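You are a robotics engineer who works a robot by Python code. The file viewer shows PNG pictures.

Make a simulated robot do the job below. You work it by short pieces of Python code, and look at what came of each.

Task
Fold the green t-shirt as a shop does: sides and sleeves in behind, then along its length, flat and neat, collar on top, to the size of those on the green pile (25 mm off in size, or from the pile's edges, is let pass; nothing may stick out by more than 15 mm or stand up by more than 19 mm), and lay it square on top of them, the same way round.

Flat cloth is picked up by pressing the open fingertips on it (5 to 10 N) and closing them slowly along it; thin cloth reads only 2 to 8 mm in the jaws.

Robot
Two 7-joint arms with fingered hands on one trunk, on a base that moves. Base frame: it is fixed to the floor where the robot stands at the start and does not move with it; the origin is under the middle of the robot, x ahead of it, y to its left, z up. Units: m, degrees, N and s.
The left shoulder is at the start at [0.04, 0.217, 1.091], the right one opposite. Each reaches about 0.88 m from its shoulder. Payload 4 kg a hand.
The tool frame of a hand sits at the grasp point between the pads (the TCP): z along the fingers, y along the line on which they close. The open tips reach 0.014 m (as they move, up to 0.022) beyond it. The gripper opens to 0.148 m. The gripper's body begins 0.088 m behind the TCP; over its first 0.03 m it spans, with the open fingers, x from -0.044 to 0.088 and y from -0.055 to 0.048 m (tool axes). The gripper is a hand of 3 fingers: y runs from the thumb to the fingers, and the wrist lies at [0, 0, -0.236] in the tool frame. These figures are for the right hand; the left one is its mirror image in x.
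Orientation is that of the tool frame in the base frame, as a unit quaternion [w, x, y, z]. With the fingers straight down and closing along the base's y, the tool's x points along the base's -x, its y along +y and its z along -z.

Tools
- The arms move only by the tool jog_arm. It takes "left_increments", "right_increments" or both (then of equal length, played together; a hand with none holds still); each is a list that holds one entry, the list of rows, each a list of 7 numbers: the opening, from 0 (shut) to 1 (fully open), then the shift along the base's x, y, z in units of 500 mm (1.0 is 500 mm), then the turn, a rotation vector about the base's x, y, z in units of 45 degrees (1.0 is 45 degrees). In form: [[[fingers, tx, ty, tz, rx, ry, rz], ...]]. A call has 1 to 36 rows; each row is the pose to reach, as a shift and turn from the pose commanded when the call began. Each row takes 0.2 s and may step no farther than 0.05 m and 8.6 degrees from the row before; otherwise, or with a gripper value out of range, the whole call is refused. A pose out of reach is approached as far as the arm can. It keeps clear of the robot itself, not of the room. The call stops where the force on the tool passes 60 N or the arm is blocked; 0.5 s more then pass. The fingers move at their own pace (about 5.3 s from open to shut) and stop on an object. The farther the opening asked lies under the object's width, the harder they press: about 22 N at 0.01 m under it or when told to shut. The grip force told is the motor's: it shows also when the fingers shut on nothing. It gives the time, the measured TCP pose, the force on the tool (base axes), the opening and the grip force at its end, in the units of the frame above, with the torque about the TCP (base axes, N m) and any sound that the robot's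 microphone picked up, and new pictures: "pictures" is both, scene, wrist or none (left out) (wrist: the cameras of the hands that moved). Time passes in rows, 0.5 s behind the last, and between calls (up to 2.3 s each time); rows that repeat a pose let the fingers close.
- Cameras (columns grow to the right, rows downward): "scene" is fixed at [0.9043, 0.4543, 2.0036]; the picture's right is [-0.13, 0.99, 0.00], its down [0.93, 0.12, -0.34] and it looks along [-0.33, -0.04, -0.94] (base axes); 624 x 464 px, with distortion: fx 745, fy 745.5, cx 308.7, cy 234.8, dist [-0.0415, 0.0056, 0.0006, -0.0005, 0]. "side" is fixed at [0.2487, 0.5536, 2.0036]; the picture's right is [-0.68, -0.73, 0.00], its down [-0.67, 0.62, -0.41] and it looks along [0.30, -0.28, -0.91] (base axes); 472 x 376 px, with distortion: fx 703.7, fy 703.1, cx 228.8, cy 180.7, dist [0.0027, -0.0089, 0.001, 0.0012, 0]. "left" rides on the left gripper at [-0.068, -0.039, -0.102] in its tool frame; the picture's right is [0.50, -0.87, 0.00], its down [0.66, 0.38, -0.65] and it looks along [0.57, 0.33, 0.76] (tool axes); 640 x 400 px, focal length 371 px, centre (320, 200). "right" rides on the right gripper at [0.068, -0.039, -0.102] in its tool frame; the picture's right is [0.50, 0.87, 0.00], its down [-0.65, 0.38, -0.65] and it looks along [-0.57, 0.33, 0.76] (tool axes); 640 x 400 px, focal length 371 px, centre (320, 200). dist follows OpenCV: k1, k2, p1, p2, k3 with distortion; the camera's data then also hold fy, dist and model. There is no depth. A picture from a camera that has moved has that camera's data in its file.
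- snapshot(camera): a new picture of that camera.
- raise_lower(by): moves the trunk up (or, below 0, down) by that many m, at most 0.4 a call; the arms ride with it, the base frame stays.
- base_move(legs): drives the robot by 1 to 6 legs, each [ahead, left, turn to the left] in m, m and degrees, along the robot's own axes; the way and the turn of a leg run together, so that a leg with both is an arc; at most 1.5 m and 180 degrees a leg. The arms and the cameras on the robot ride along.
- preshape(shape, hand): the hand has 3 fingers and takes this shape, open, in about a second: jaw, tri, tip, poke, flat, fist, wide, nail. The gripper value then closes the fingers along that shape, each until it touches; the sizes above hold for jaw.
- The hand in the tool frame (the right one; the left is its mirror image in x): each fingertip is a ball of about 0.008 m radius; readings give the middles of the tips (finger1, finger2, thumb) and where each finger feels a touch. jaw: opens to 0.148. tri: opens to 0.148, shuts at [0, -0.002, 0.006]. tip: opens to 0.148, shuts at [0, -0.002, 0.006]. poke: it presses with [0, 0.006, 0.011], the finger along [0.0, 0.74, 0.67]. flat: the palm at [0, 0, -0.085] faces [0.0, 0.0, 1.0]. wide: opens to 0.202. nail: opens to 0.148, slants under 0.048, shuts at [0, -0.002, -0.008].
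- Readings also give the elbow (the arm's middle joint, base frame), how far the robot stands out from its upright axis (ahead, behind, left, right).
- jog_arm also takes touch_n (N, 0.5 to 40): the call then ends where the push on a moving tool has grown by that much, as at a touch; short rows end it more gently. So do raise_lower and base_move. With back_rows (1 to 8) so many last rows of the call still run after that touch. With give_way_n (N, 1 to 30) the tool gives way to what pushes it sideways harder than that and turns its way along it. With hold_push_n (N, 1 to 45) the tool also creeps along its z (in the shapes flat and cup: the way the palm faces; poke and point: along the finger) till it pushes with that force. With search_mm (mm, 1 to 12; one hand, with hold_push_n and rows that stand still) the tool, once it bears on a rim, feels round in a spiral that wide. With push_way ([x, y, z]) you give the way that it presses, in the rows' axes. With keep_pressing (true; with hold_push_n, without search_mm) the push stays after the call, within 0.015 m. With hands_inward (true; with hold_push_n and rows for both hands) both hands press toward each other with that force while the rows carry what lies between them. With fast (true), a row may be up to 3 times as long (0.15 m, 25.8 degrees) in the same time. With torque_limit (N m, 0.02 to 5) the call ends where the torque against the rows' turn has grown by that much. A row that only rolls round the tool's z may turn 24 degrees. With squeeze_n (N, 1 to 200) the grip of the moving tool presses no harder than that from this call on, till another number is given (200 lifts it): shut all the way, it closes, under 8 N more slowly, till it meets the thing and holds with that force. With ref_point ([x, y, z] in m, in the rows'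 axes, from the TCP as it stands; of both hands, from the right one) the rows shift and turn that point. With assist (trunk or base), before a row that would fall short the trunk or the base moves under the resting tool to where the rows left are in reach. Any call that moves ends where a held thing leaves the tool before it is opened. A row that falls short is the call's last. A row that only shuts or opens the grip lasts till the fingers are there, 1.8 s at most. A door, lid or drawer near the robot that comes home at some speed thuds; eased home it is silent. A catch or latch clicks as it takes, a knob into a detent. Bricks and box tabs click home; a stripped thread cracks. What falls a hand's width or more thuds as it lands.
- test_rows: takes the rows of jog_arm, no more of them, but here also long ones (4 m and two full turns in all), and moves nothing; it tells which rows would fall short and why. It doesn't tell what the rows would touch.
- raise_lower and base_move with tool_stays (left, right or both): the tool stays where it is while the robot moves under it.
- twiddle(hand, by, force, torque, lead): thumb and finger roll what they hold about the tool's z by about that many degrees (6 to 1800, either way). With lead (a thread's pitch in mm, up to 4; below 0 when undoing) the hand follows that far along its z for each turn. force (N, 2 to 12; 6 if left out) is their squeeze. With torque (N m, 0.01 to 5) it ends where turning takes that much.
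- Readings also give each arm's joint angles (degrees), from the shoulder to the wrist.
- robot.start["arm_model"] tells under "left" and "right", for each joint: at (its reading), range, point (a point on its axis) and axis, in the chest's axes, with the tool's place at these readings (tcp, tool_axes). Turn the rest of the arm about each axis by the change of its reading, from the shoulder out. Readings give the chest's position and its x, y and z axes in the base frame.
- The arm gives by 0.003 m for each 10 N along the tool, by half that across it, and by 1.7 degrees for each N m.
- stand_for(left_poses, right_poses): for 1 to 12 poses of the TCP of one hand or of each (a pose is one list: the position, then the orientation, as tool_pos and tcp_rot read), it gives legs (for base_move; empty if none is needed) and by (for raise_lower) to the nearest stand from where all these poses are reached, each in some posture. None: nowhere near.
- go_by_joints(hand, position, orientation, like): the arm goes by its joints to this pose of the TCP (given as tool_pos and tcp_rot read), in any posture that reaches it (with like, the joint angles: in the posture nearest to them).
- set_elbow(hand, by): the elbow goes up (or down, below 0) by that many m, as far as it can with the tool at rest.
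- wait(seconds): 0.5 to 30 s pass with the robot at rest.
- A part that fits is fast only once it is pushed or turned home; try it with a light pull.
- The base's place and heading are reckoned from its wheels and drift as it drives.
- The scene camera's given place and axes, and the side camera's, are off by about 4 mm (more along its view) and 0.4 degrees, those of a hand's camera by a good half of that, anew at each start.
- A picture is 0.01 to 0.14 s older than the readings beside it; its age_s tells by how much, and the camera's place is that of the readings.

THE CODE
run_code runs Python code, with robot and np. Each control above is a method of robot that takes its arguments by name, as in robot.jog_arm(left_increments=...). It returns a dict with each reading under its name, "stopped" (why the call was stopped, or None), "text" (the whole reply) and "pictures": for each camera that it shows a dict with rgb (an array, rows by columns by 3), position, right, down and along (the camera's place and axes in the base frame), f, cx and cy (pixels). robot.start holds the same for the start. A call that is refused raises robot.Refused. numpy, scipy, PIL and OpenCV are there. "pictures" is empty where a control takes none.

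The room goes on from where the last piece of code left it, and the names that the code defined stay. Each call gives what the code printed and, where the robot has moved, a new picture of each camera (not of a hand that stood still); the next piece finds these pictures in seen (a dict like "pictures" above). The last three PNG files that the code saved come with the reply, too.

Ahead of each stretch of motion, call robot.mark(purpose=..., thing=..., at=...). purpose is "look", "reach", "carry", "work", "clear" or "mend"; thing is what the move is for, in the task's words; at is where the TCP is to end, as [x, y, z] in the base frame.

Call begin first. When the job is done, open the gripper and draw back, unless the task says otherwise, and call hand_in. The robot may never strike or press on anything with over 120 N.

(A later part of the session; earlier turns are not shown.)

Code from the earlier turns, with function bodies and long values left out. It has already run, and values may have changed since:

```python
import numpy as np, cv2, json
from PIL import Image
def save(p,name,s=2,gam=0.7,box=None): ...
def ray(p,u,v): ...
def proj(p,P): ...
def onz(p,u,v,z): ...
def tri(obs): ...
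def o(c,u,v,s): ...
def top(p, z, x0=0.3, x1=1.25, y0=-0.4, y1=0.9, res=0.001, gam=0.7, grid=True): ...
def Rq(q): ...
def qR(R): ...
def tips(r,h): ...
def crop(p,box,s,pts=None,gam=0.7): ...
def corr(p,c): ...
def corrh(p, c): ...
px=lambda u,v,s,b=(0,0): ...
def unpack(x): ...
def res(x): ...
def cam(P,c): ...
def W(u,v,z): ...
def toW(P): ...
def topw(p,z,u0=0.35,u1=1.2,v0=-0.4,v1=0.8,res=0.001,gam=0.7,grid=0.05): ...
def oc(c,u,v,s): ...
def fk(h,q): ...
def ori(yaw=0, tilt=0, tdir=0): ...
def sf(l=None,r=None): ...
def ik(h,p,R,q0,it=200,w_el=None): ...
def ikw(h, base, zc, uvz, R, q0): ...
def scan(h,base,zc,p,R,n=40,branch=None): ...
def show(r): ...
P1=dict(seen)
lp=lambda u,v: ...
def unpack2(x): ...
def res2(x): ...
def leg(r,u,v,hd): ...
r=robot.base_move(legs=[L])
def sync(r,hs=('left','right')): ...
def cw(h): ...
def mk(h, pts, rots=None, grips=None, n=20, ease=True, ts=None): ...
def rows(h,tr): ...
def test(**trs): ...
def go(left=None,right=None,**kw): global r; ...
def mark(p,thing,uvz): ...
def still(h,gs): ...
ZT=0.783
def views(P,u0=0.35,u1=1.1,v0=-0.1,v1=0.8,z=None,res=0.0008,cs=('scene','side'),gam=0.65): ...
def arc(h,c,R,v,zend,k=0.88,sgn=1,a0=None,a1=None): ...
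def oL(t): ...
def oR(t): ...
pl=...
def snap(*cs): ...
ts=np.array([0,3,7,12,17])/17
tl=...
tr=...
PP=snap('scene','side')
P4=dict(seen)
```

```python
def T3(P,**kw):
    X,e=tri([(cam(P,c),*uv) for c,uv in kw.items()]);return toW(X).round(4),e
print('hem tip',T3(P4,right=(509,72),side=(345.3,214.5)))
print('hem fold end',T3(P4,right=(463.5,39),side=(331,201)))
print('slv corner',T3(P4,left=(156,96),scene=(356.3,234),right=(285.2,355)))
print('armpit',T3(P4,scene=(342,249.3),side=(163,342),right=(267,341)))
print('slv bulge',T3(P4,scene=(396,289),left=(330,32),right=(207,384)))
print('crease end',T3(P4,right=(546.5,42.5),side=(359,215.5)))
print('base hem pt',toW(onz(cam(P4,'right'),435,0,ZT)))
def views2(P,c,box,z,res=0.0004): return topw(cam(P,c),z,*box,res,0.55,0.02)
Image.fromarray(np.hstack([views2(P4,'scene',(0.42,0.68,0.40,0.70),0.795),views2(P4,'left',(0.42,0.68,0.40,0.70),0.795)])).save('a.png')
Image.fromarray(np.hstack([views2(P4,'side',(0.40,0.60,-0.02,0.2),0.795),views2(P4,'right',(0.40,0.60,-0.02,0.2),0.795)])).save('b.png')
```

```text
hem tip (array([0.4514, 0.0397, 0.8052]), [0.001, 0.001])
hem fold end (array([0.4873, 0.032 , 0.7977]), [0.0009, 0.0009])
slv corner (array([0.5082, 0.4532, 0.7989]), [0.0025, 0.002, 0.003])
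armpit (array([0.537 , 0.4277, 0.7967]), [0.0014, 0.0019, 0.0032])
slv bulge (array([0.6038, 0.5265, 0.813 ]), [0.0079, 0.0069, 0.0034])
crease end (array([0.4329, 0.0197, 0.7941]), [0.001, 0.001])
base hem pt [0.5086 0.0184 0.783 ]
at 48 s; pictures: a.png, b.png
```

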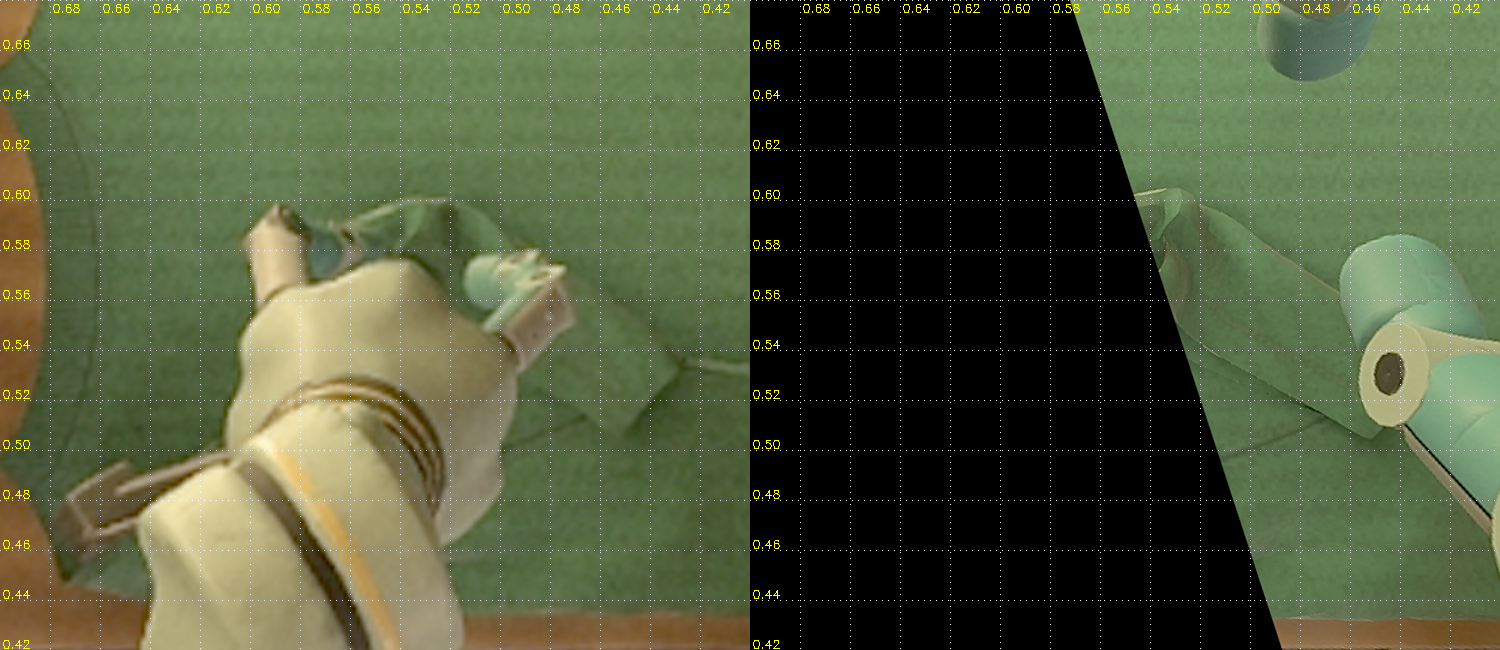

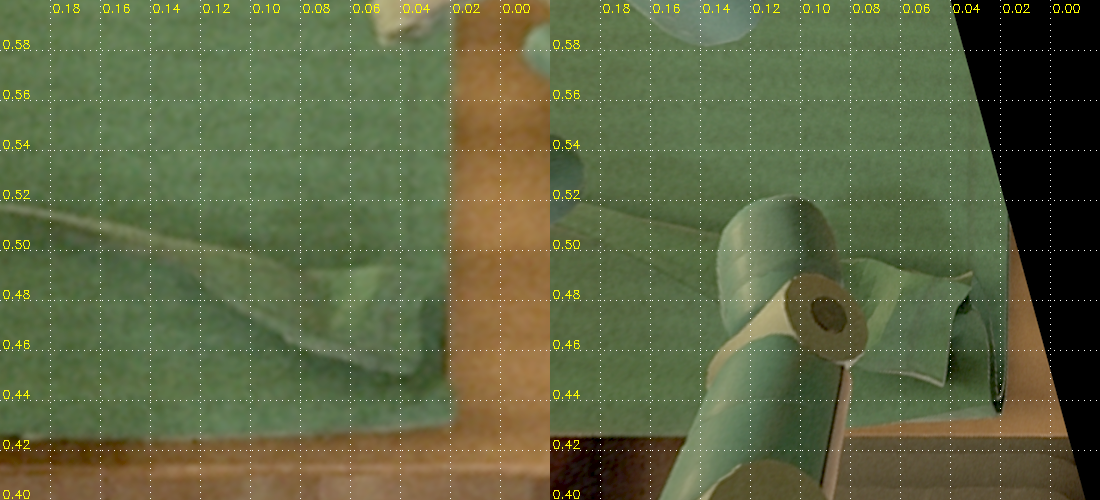

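```python
def rad(g): return 0.008+0.074*g
def tcp_for(tip,R,g,which=(-0.866,0.5)):
    # tip: work-frame place of the ball's lowest point
    loc=np.array([which[0]*rad(g),which[1]*rad(g),0.006])
    return np.array(tip)+[0,0,0.008]-toW(R.apply(loc))
GS=0.42
RL=ori(138,28,-12);RR=ori(145,28,-5)
tl=mk('left',[tcp_for((0.485,0.53,0.825),RL,GS)],[RL],[GS],n=13)
tr=mk('right',[tcp_for((0.415,0.052,0.815),RR,GS)],[RR],[GS],n=13)
test(left=tl,right=tr)
mark('mend','turned-back cuff and hem corner of the green t-shirt',tl[-1][0])
go(tl,tr)
for h in('left','right'): print(toW(tips(r,h)))
```

```text
every row is in reach
left fingertips at the last pose, as now bent (base frame): [[0.449, 0.567, 0.838], [0.481, 0.541, 0.857], [0.487, 0.586, 0.857]]
right fingertips at the last pose, as now bent (base frame): [[0.455, 0.065, 0.847], [0.42, 0.088, 0.829], [0.455, 0.11, 0.847]]
t 51.8 stopped None base [-0.0068, 0.1085, 5.0] chest z 1.0915
  left W [0.5159 0.5236 0.8562] F [-0.7, 0.4, 1.2] w 0.0605 grip 0.0 q [  64.   75.  -64.  110. -129.   80.   61.] elbow [0.16 0.67 1.05]
     tips [[-0.034, 0.019, 0.0064], [0.0343, 0.0195, 0.0057], [0.0, -0.0391, 0.0067]] {}
  right W [0.4462 0.0498 0.8456] F [-2.9, 0.1, 0.3] w 0.0605 grip 0.0 q [ 108.   16. -118.  130. -143.   90.   38.] elbow [ 0.39 -0.18  1.19]
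     tips [[0.033, 0.0194, 0.0052], [-0.0341, 0.0192, 0.006], [-0.0001, -0.0391, 0.0068]] {}
[[0.4853 0.5305 0.8323]
 [0.5288 0.4861 0.8605]
 [0.5428 0.5525 0.8594]]
[[0.4623 0.0149 0.8497]
 [0.4144 0.053  0.8223]
 [0.4696 0.0817 0.8485]]
at 52 s; pictures: scene, right, left, side
```

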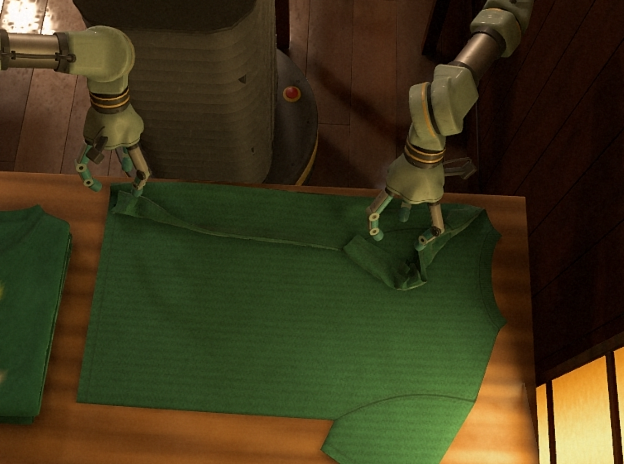

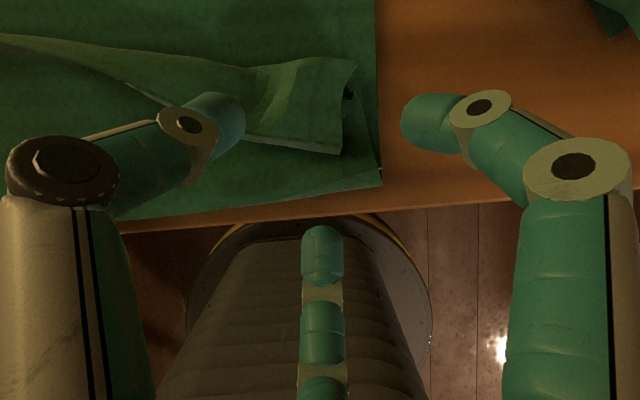

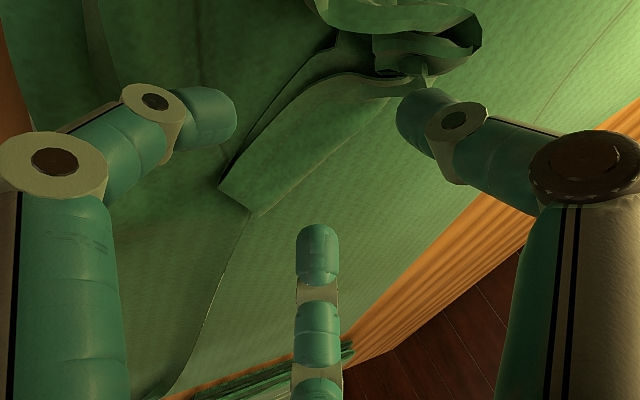

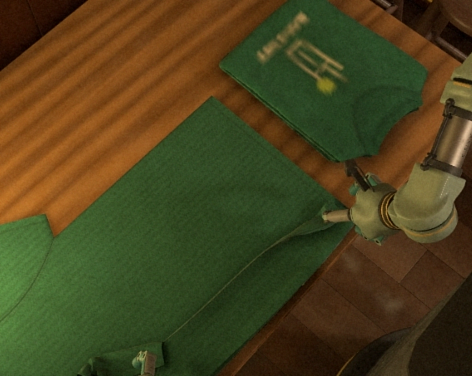

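```python
P5=dict(seen)
Image.fromarray(crop(P5['left'],(190,0,520,230),4,gam=0.55)).save('a.png')
Image.fromarray(np.hstack([views2(P5,'scene',(0.42,0.68,0.40,0.70),0.80),views2(P5,'left',(0.42,0.68,0.40,0.70),0.80)])).save('b.png')
def T3b(*obs):
    X,e=tri([(cam(P,c),u,v) for P,c,u,v in obs]);return toW(X).round(4),e
print('slv corner',T3b((P4,'left',156,96),(P5,'left',218,188)))
print('hem tip',T3b((P4,'right',509,72),(P5,'right',341,153)))
print('hem fold end',T3b((P4,'right',463.5,39),(P5,'right',357,63)))
print('crease end',T3b((P4,'right',546.5,42.5),(P5,'right',381,182)))
```

```text
slv corner (array([0.5064, 0.4553, 0.8002]), [0.0001, 0.0001])
hem tip (array([0.4505, 0.0413, 0.8022]), [0.0002, 0.0002])
hem fold end (array([0.4892, 0.031 , 0.8027]), [0.0007, 0.0007])
crease end (array([0.4327, 0.0214, 0.7918]), [0.0007, 0.0007])
at 52 s; pictures: a.png, b.png
```

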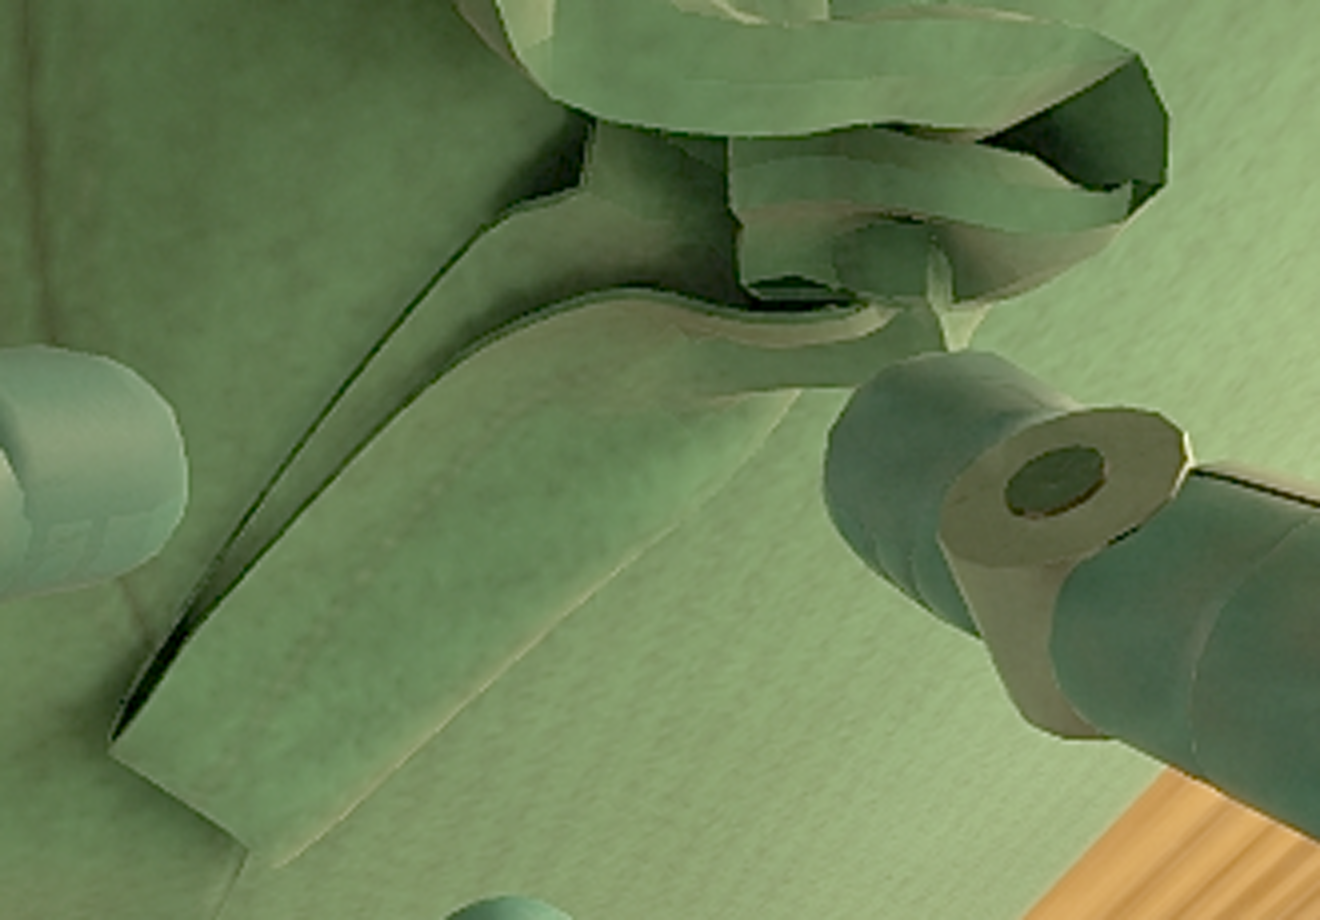

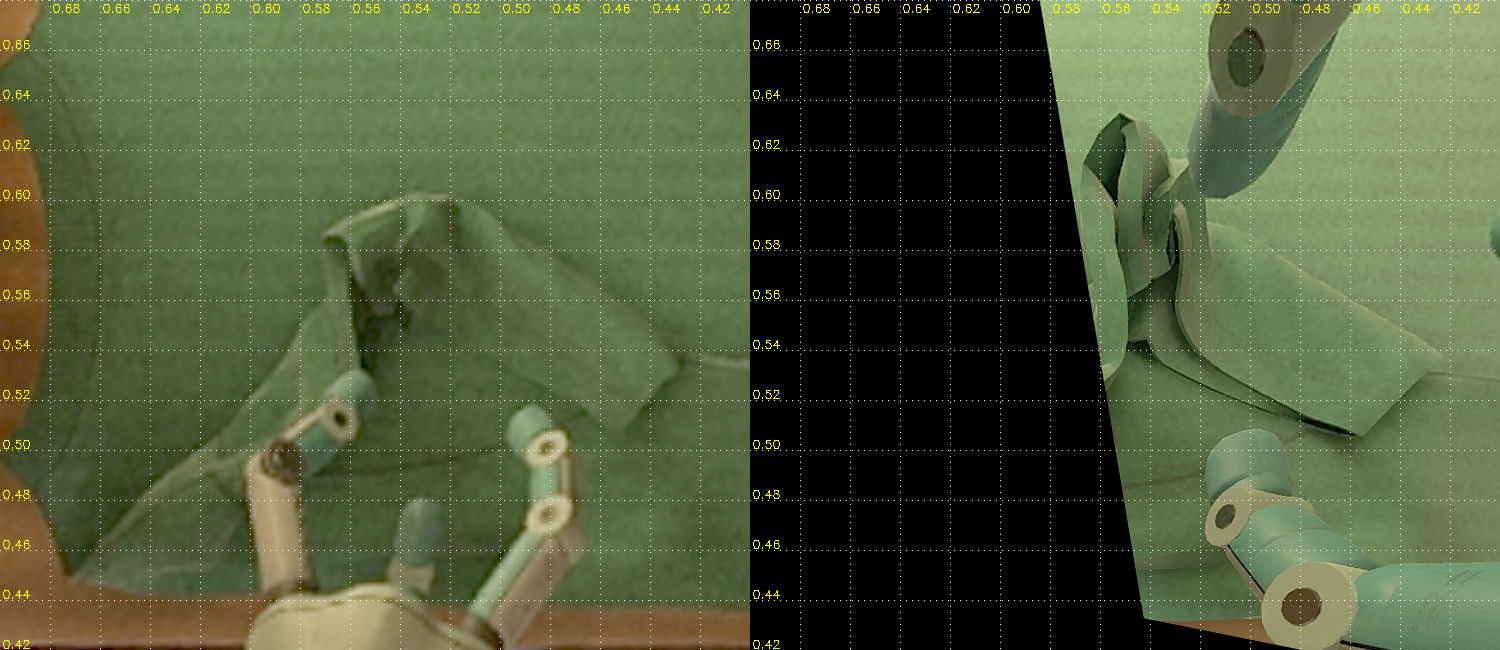

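```python
ts=np.array([0,0.2,0.36,1.0])
tl=mk('left',[tcp_for(p,RL,GS) for p in[(0.497,0.538,0.797),(0.525,0.54,0.7895),(0.635,0.54,0.789)]],n=20,ts=ts)
tr=mk('right',[tcp_for(p,RR,GS) for p in[(0.425,0.053,0.797),(0.448,0.053,0.7915),(0.525,0.048,0.7895)]],n=20,ts=ts)
test(left=tl,right=tr)
go(tl,tr)
```

```text
every row is in reach
left fingertips at the last pose, as now bent (base frame): [[0.587, 0.592, 0.797], [0.634, 0.552, 0.824], [0.642, 0.619, 0.824]]
right fingertips at the last pose, as now bent (base frame): [[0.57, 0.06, 0.824], [0.519, 0.093, 0.797], [0.57, 0.126, 0.825]]
t 56.2 stopped None base [-0.0068, 0.1085, 5.0] chest z 1.0915
  left W [0.6658 0.5332 0.8197] F [-0.7, 0.4, 0.6] w 0.0605 grip 0.0 q [  70.   53.  -66.   71. -128.   77.   42.] elbow [0.28 0.6  1.02]
     tips [[-0.034, 0.019, 0.0064], [0.0343, 0.0195, 0.0057], [0.0, -0.0391, 0.0067]] {}
  right W [0.5561 0.0459 0.8205] F [-2.9, 0.0, 0.5] w 0.0608 grip 0.0 q [ 102.   17. -118.  107. -138.   79.   22.] elbow [ 0.39 -0.19  1.16]
     tips [[0.033, 0.0194, 0.0052], [-0.034, 0.02, 0.0058], [-0.0001, -0.0391, 0.0068]] {}
at 56 s; pictures: scene, right, left, side
```

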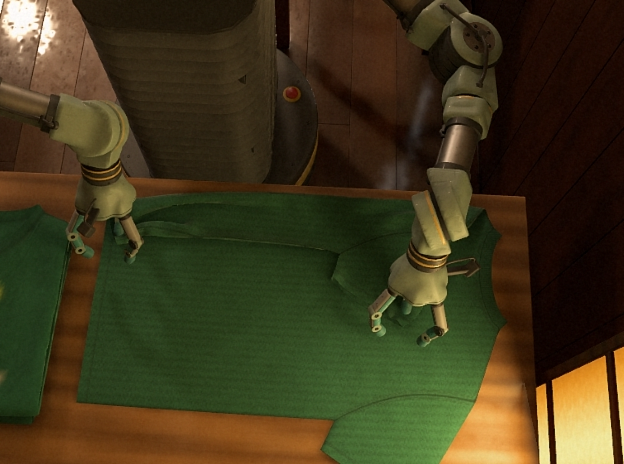

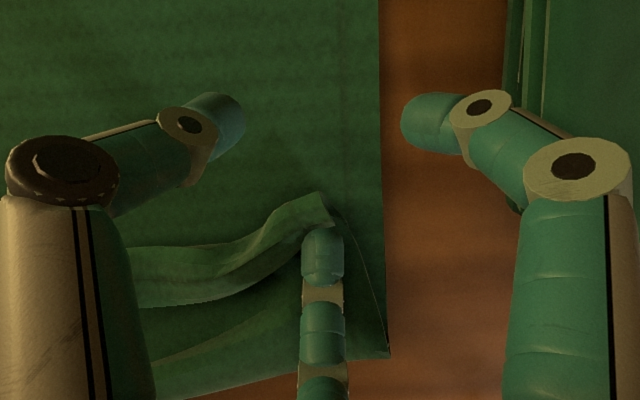

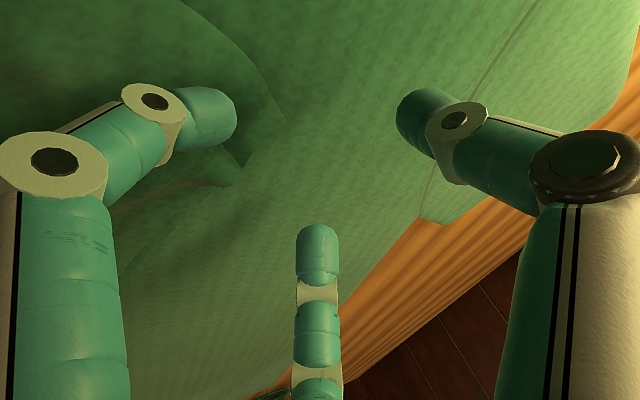

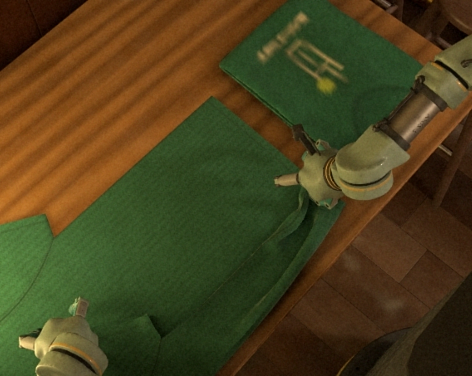

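```python
P6=dict(seen);views(P6,0.35,0.9,z=0.79)
Image.fromarray(crop(P6['right'],(100,150,460,400),4,gam=0.5)).save('a.png')
```

```text
at 56 s; pictures: top_scene.png, top_side.png, a.png
```

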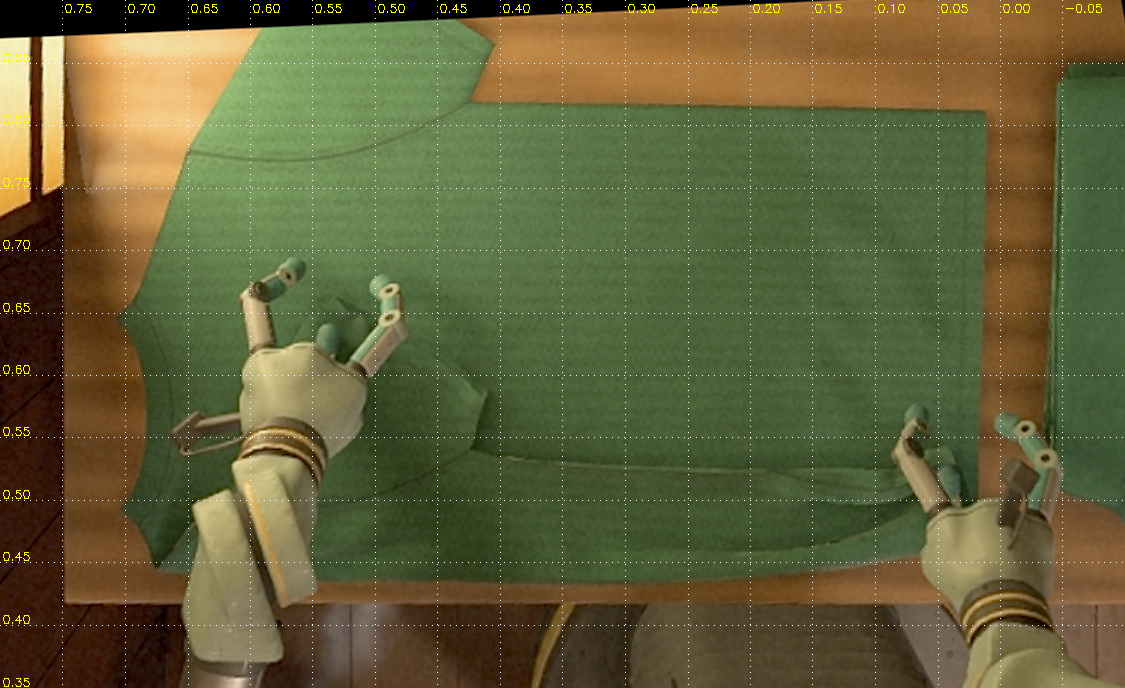

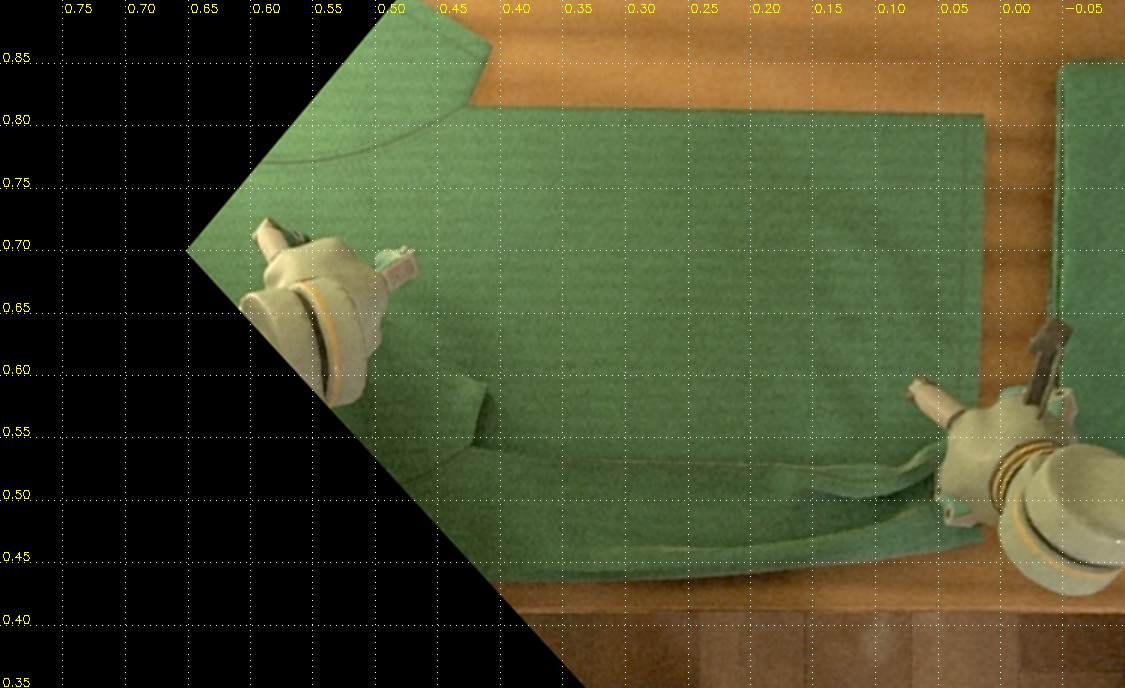

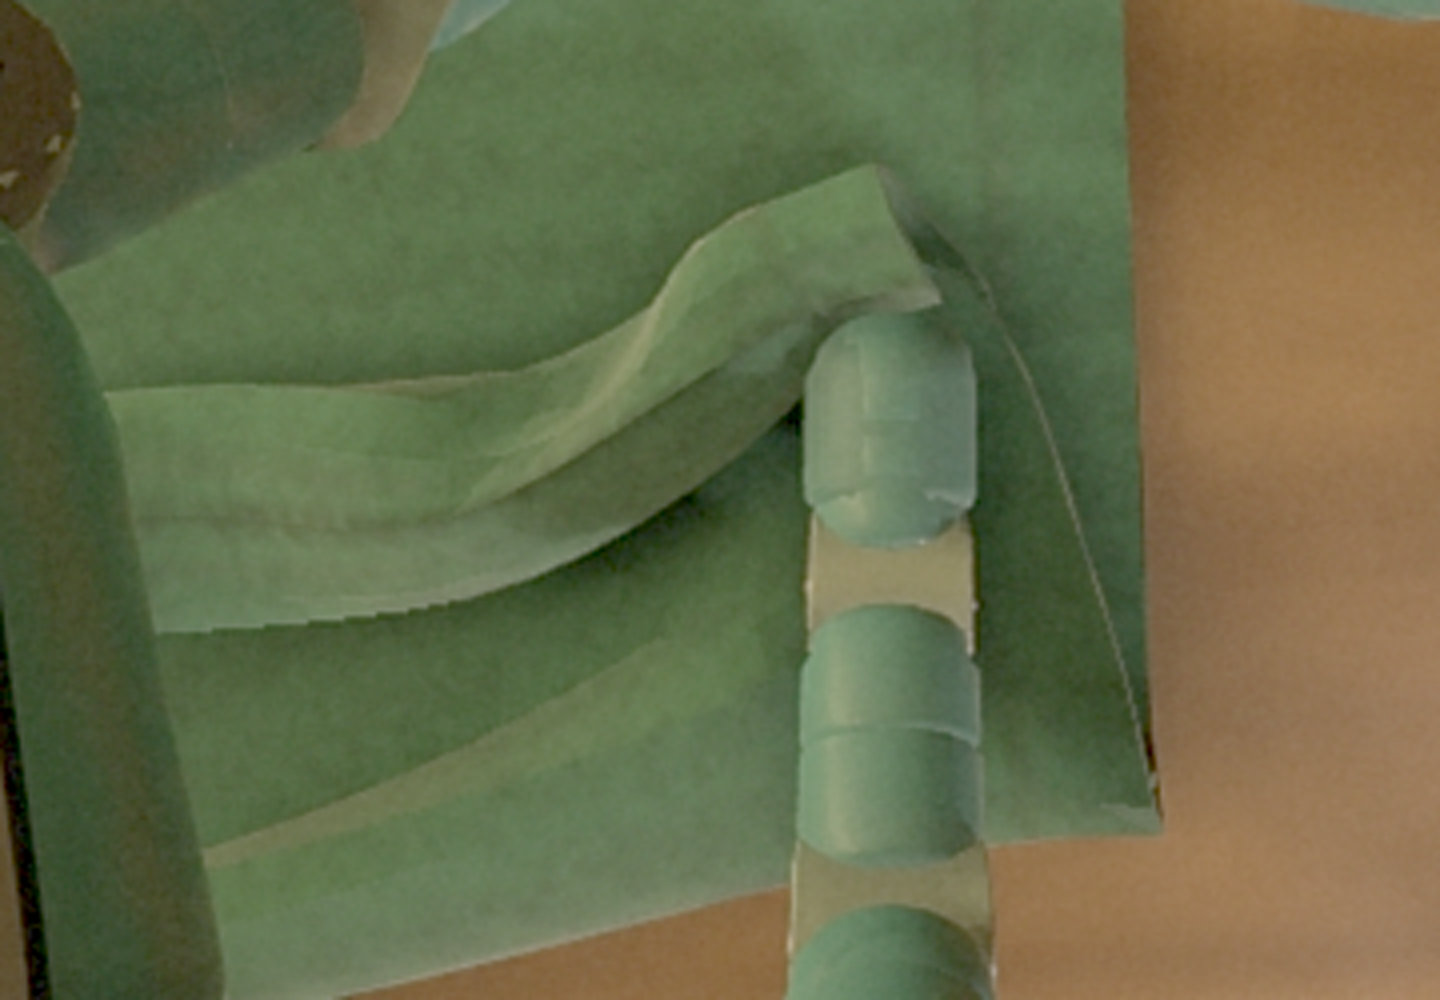

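```python
ts=np.array([0,0.3,1.0])
tr=mk('right',[tcp_for(p,RR,GS) for p in[(0.523,0.048,0.7868),(0.492,0.047,0.7868)]],n=10,ts=ts)
tl=mk('left',[tcp_for((0.655,0.54,0.80),RL,GS),(0.66,0.53,0.92)],[RL,ori(125,15,-12)],[GS,0.35],n=10,ts=ts)
test(left=tl,right=tr)
mark('mend','near crease of the green t-shirt at the hem',tr[-1][0])
go(tl,tr)
```

```text
every row is in reach
left fingertips at the last pose, as now bent (base frame): [[0.579, 0.597, 0.904], [0.621, 0.545, 0.917], [0.643, 0.609, 0.921]]
right fingertips at the last pose, as now bent (base frame): [[0.537, 0.056, 0.822], [0.485, 0.089, 0.794], [0.538, 0.123, 0.822]]
t 59.3 stopped None base [-0.0068, 0.1085, 5.0] chest z 1.0915
  left W [0.6607 0.5301 0.9194] F [0.0, 0.6, 0.7] w 0.0523 grip 0.0 q [  91.   45.  -79.   57. -128.  102.   14.] elbow [0.32 0.56 1.1 ]
     tips [[-0.0291, 0.0169, 0.0046], [0.0288, 0.0169, 0.0061], [0.0003, -0.0328, 0.0057]] {}
  right W [0.5236 0.0447 0.8178] F [-2.2, 0.5, 0.2] w 0.0608 grip 0.2 q [ 103.   18. -119.  114. -142.   82.   27.] elbow [ 0.39 -0.19  1.16]
     tips [[0.033, 0.0194, 0.0052], [-0.034, 0.02, 0.0058], [-0.0001, -0.0391, 0.0068]] {}
at 59 s; pictures: scene, right, left, side
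```

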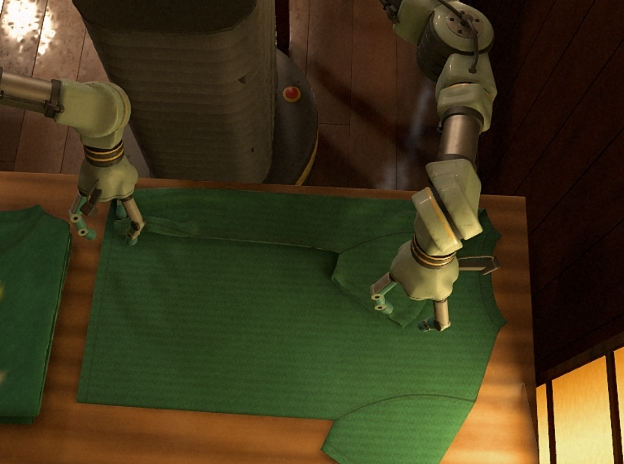

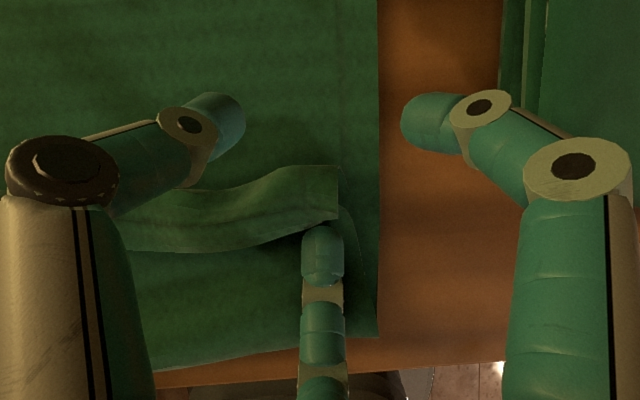

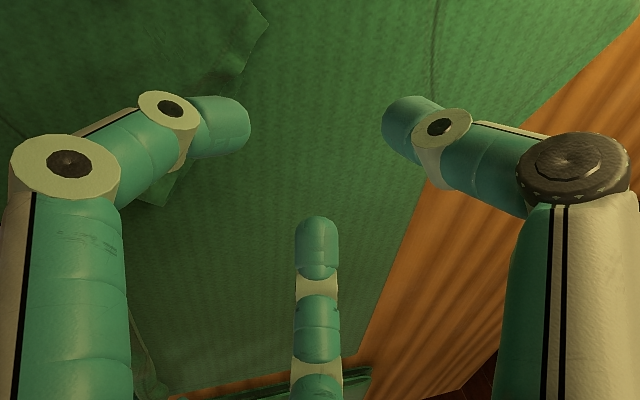

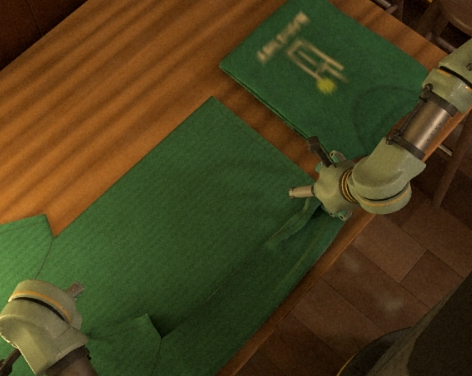

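```python
P7=dict(seen);views(P7,0.35,0.9,z=0.79,cs=('side',))
Image.fromarray(np.hstack([views2(P6,'right',(0.40,0.60,-0.02,0.2),0.79),views2(P7,'right',(0.40,0.60,-0.02,0.2),0.79)])).save('a.png')
Image.fromarray(crop(P7['right'],(100,130,460,400),4,gam=0.5)).save('b.png')
```

```text
at 59 s; pictures: top_side.png, a.png, b.png
```

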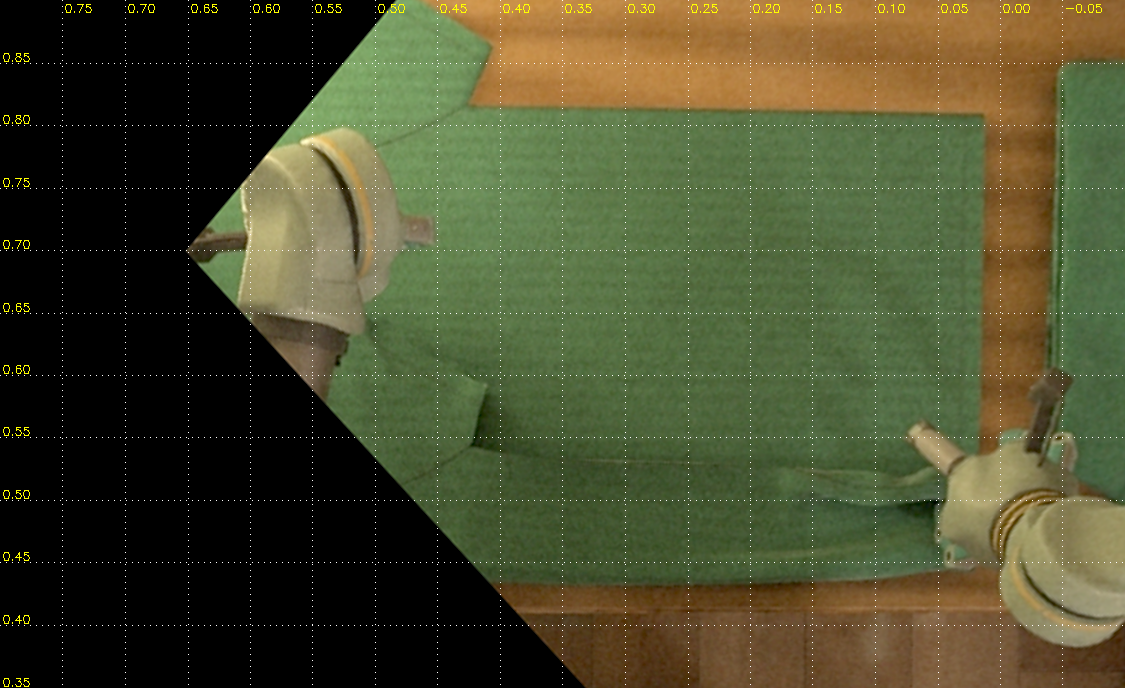

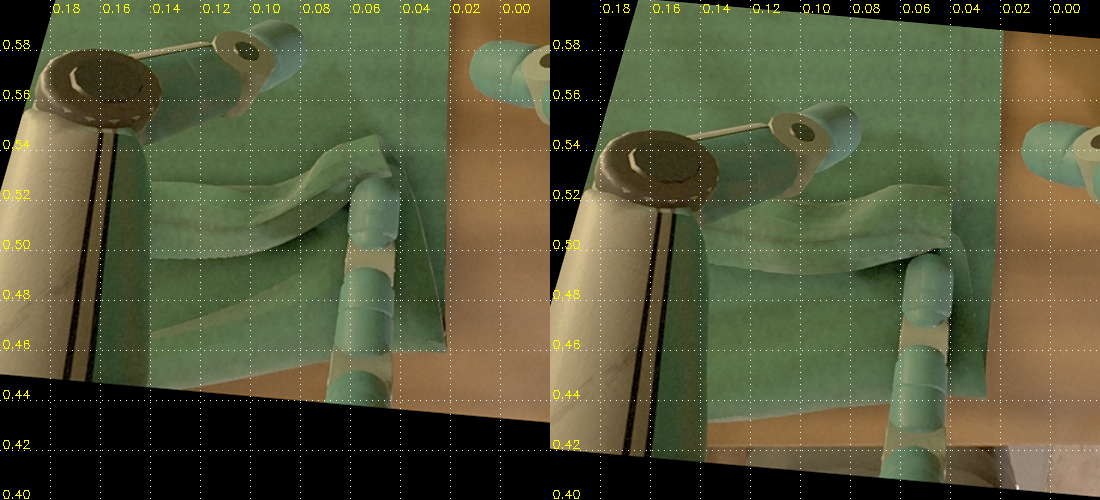

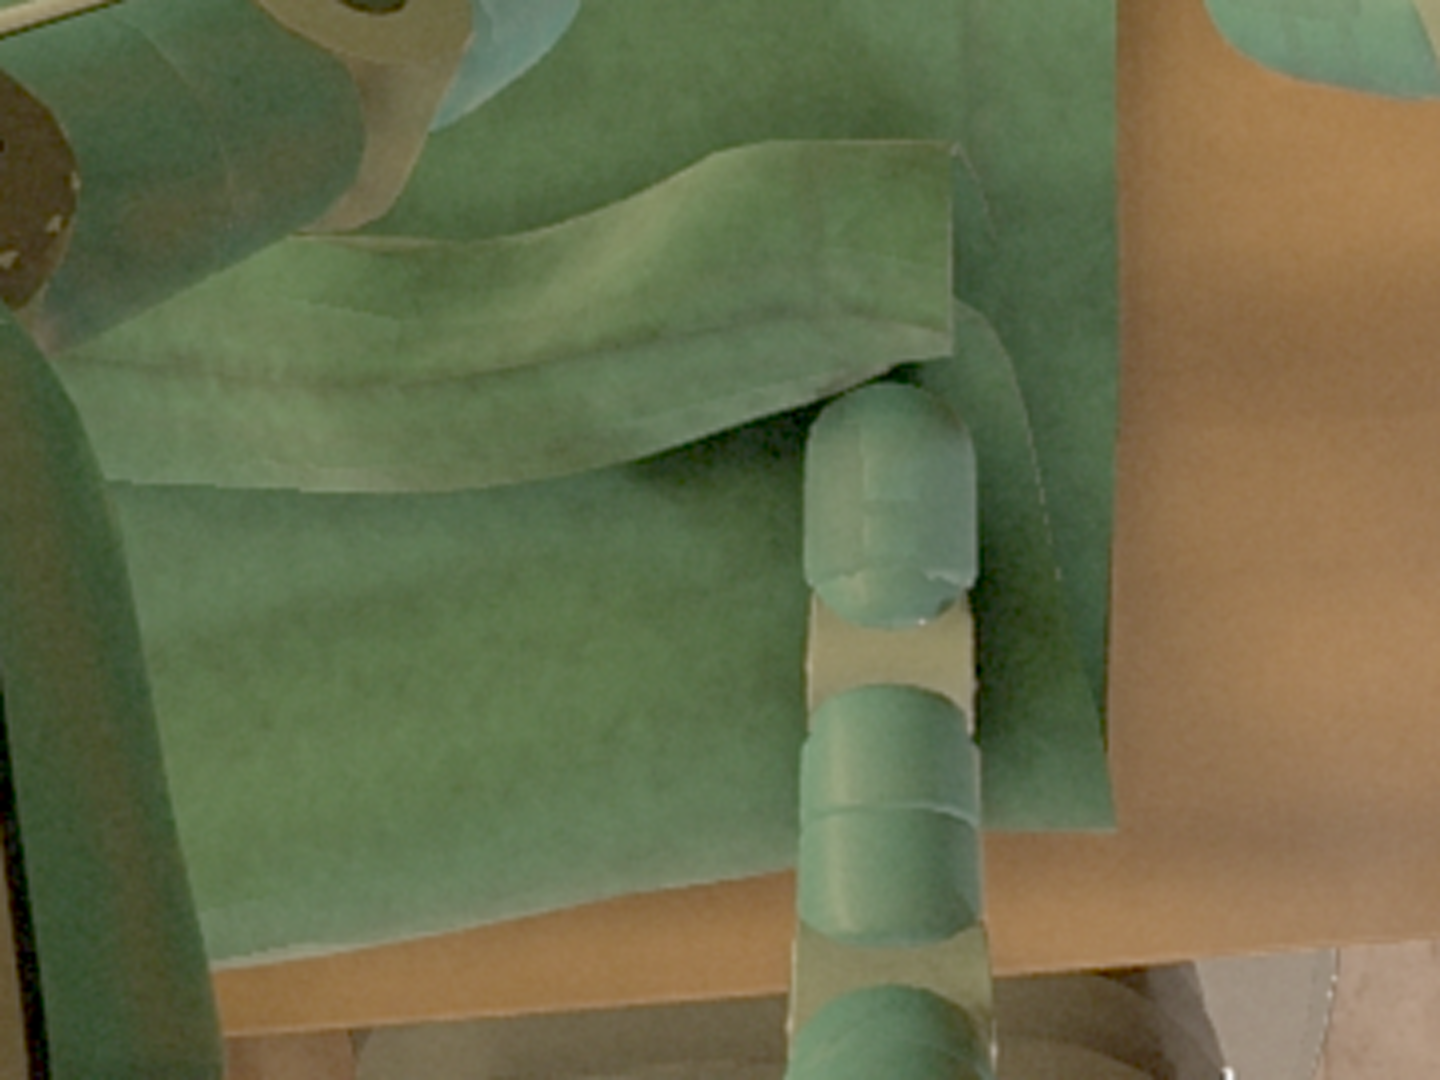

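```python
wp=[(0.466,0.046,0.7868),(0.462,0.05,0.803),(0.47,0.14,0.812),(0.497,0.215,0.80),(0.503,0.205,0.790),(0.524,0.155,0.7895),(0.528,0.10,0.7895),(0.528,0.05,0.79)]
ts=np.array([0,5,7,10,13,15,20,25,31])/31
tr=mk('right',[tcp_for(p,RR,GS) for p in wp],n=31,ts=ts,ease=False)
test(right=tr)
mark('mend','turned-back edge of the near flap of the green t-shirt',tr[-1][0])
go(None,tr)
```

```text
every row is in reach
right fingertips at the last pose, as now bent (base frame): [[0.573, 0.062, 0.825], [0.521, 0.095, 0.798], [0.573, 0.129, 0.825]]
t 66.1 stopped None base [-0.0068, 0.1085, 5.0] chest z 1.0915
  left W [0.6602 0.5302 0.9197] F [0.0, 0.1, 0.6] w 0.0523 grip 0.0 q [  91.   46.  -79.   57. -128.  103.   14.] elbow [0.32 0.57 1.1 ]
     tips [[-0.0291, 0.0169, 0.0046], [0.0288, 0.0169, 0.0061], [0.0003, -0.0328, 0.0057]] {}
  right W [0.5595 0.0478 0.8211] F [-2.4, 1.1, 0.3] w 0.0608 grip 0.1 q [ 102.   18. -117.  106. -139.   80.   20.] elbow [ 0.39 -0.19  1.15]
     tips [[0.033, 0.0194, 0.0052], [-0.034, 0.02, 0.0058], [-0.0001, -0.0391, 0.0068]] {}
at 66 s; pictures: scene, right, side
```

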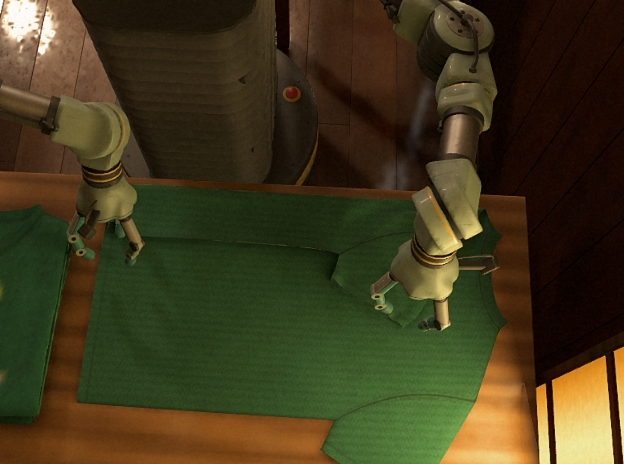

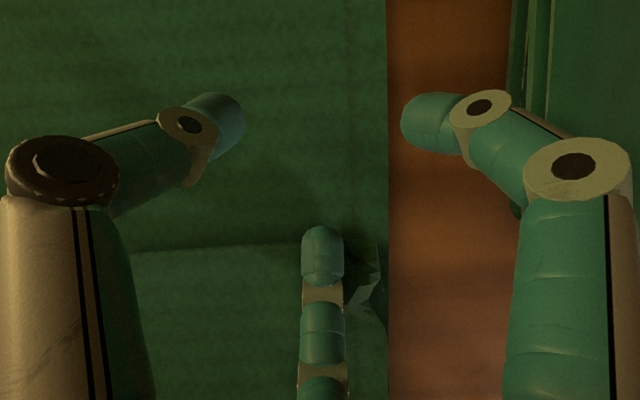

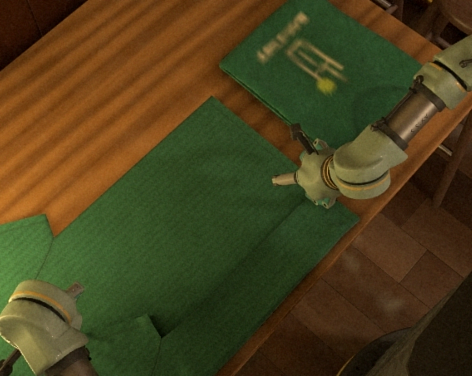

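```python
wp=[(0.531,0.02,0.791),(0.534,0.016,0.81)]
tr=mk('right',[tcp_for(p,RR,GS) for p in wp]+[(0.60,0.05,0.92)],[RR,RR,ori(155,10,-5)],[GS,GS,0.3],n=15,ts=np.array([0,5,8,15])/15,ease=False)
test(right=tr)
go(None,tr)
for uv in[(700,510),(590,700),(510,850),(440,970),(400,1040),(365,1075)]:
    o_,d_=ray(cam(P1,'left'),*px(*uv,4))
    print([(o_+d_*(y-o_[1])/d_[1]).round(3) for y in(-0.07,-0.1)])
```

```text
every row is in reach
right fingertips at the last pose, as now bent (base frame): [[0.618, 0.072, 0.918], [0.556, 0.094, 0.907], [0.607, 0.138, 0.916]]
t 69.6 stopped None base [-0.0068, 0.1085, 5.0] chest z 1.0893
  left W [0.6602 0.5304 0.9195] F [-0.3, 0.1, 0.5] w 0.0523 grip 0.1 q [  92.   46.  -79.   57. -128.  103.   14.] elbow [0.32 0.57 1.1 ]
     tips [[-0.0291, 0.0169, 0.0046], [0.0288, 0.0169, 0.0061], [0.0003, -0.0328, 0.0057]] {}
  right W [0.6001 0.0507 0.9195] F [-0.5, -0.4, 0.1] w 0.0449 grip 0.2 q [ 110.   13. -113.   78. -101.   87.  -30.] elbow [ 0.39 -0.16  1.2 ]
     tips [[0.0251, 0.0141, 0.0047], [-0.0249, 0.0154, 0.0065], [-0.0003, -0.0298, 0.0053]] {}
[array([ 0.226, -0.07 ,  0.279]), array([ 0.215, -0.1  ,  0.235])]
[array([ 0.226, -0.07 ,  0.476]), array([ 0.216, -0.1  ,  0.443])]
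[array([ 0.229, -0.07 ,  0.592]), array([ 0.219, -0.1  ,  0.565])]
[array([ 0.229, -0.07 ,  0.668]), array([ 0.218, -0.1  ,  0.645])]
[array([ 0.229, -0.07 ,  0.707]), array([ 0.219, -0.1  ,  0.686])]
[array([ 0.224, -0.07 ,  0.726]), array([ 0.213, -0.1  ,  0.706])]
at 70 s; pictures: scene, right, side
```

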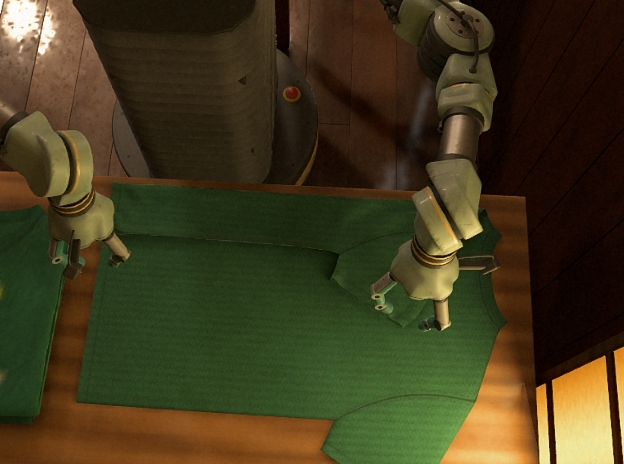

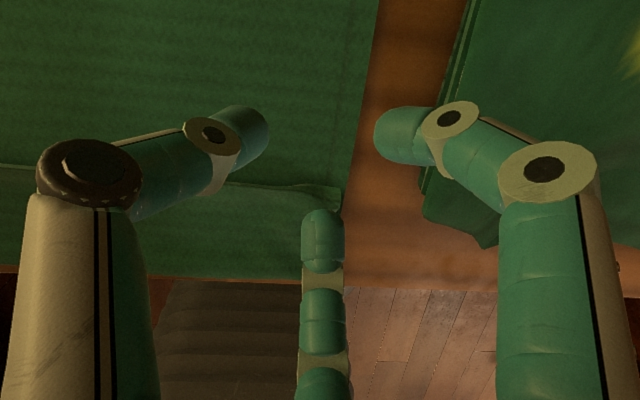

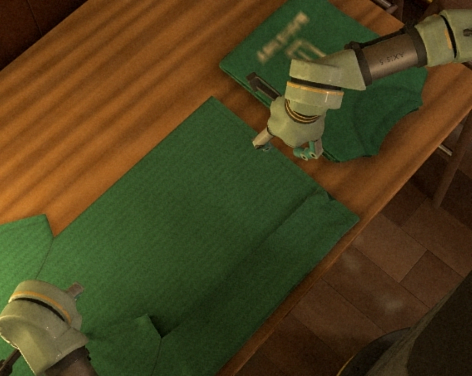

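```python
q,e,el=ikw('left',(0.15,0.37,-35),1.09,(0.915,0.53,0.796),ori(102),r['left_joint angles']);print(q.round(),e,el)
mark('reach','far sleeve of the green t-shirt',(0.915,0.53,0.80))
L=leg(r,0.147,0.37,-35);print(L)
r=robot.base_move(legs=[L]);show(r);sync(r);print(toW(np.r_[r['robot x, y, heading'][:2],0]))
```

```text
[  80.   57.  -84.   50. -125.  103.    8.] 2.5025343945408177e-05 [0.6563 0.6327 1.0566]
[0.06066101922164175, 0.2972637302376625, -35.15]
t 72.5 stopped None base [0.1212, 0.3894, -29.5] chest z 1.0894
  left W [0.9317 0.3584 0.9199] F [0.0, 0.6, 0.6] w 0.0523 grip 0.0 q [  92.   46.  -79.   57. -128.  103.   14.] elbow [0.67 0.58 1.1 ]
     tips [[-0.0291, 0.0169, 0.0046], [0.0288, 0.0169, 0.0061], [0.0003, -0.0328, 0.0057]] {}
  right W [ 0.6129 -0.0048  0.9192] F [-0.7, 0.8, -0.2] w 0.0449 grip 0.0 q [ 110.   13. -113.   78. -101.   87.  -30.] elbow [ 0.32 -0.06  1.2 ]
     tips [[0.0261, 0.0144, 0.0047], [-0.026, 0.015, 0.0052], [-0.0003, -0.0298, 0.0053]] {}
[0.1537 0.3778 0.    ]
at 72 s; pictures: scene, right, left, side
```

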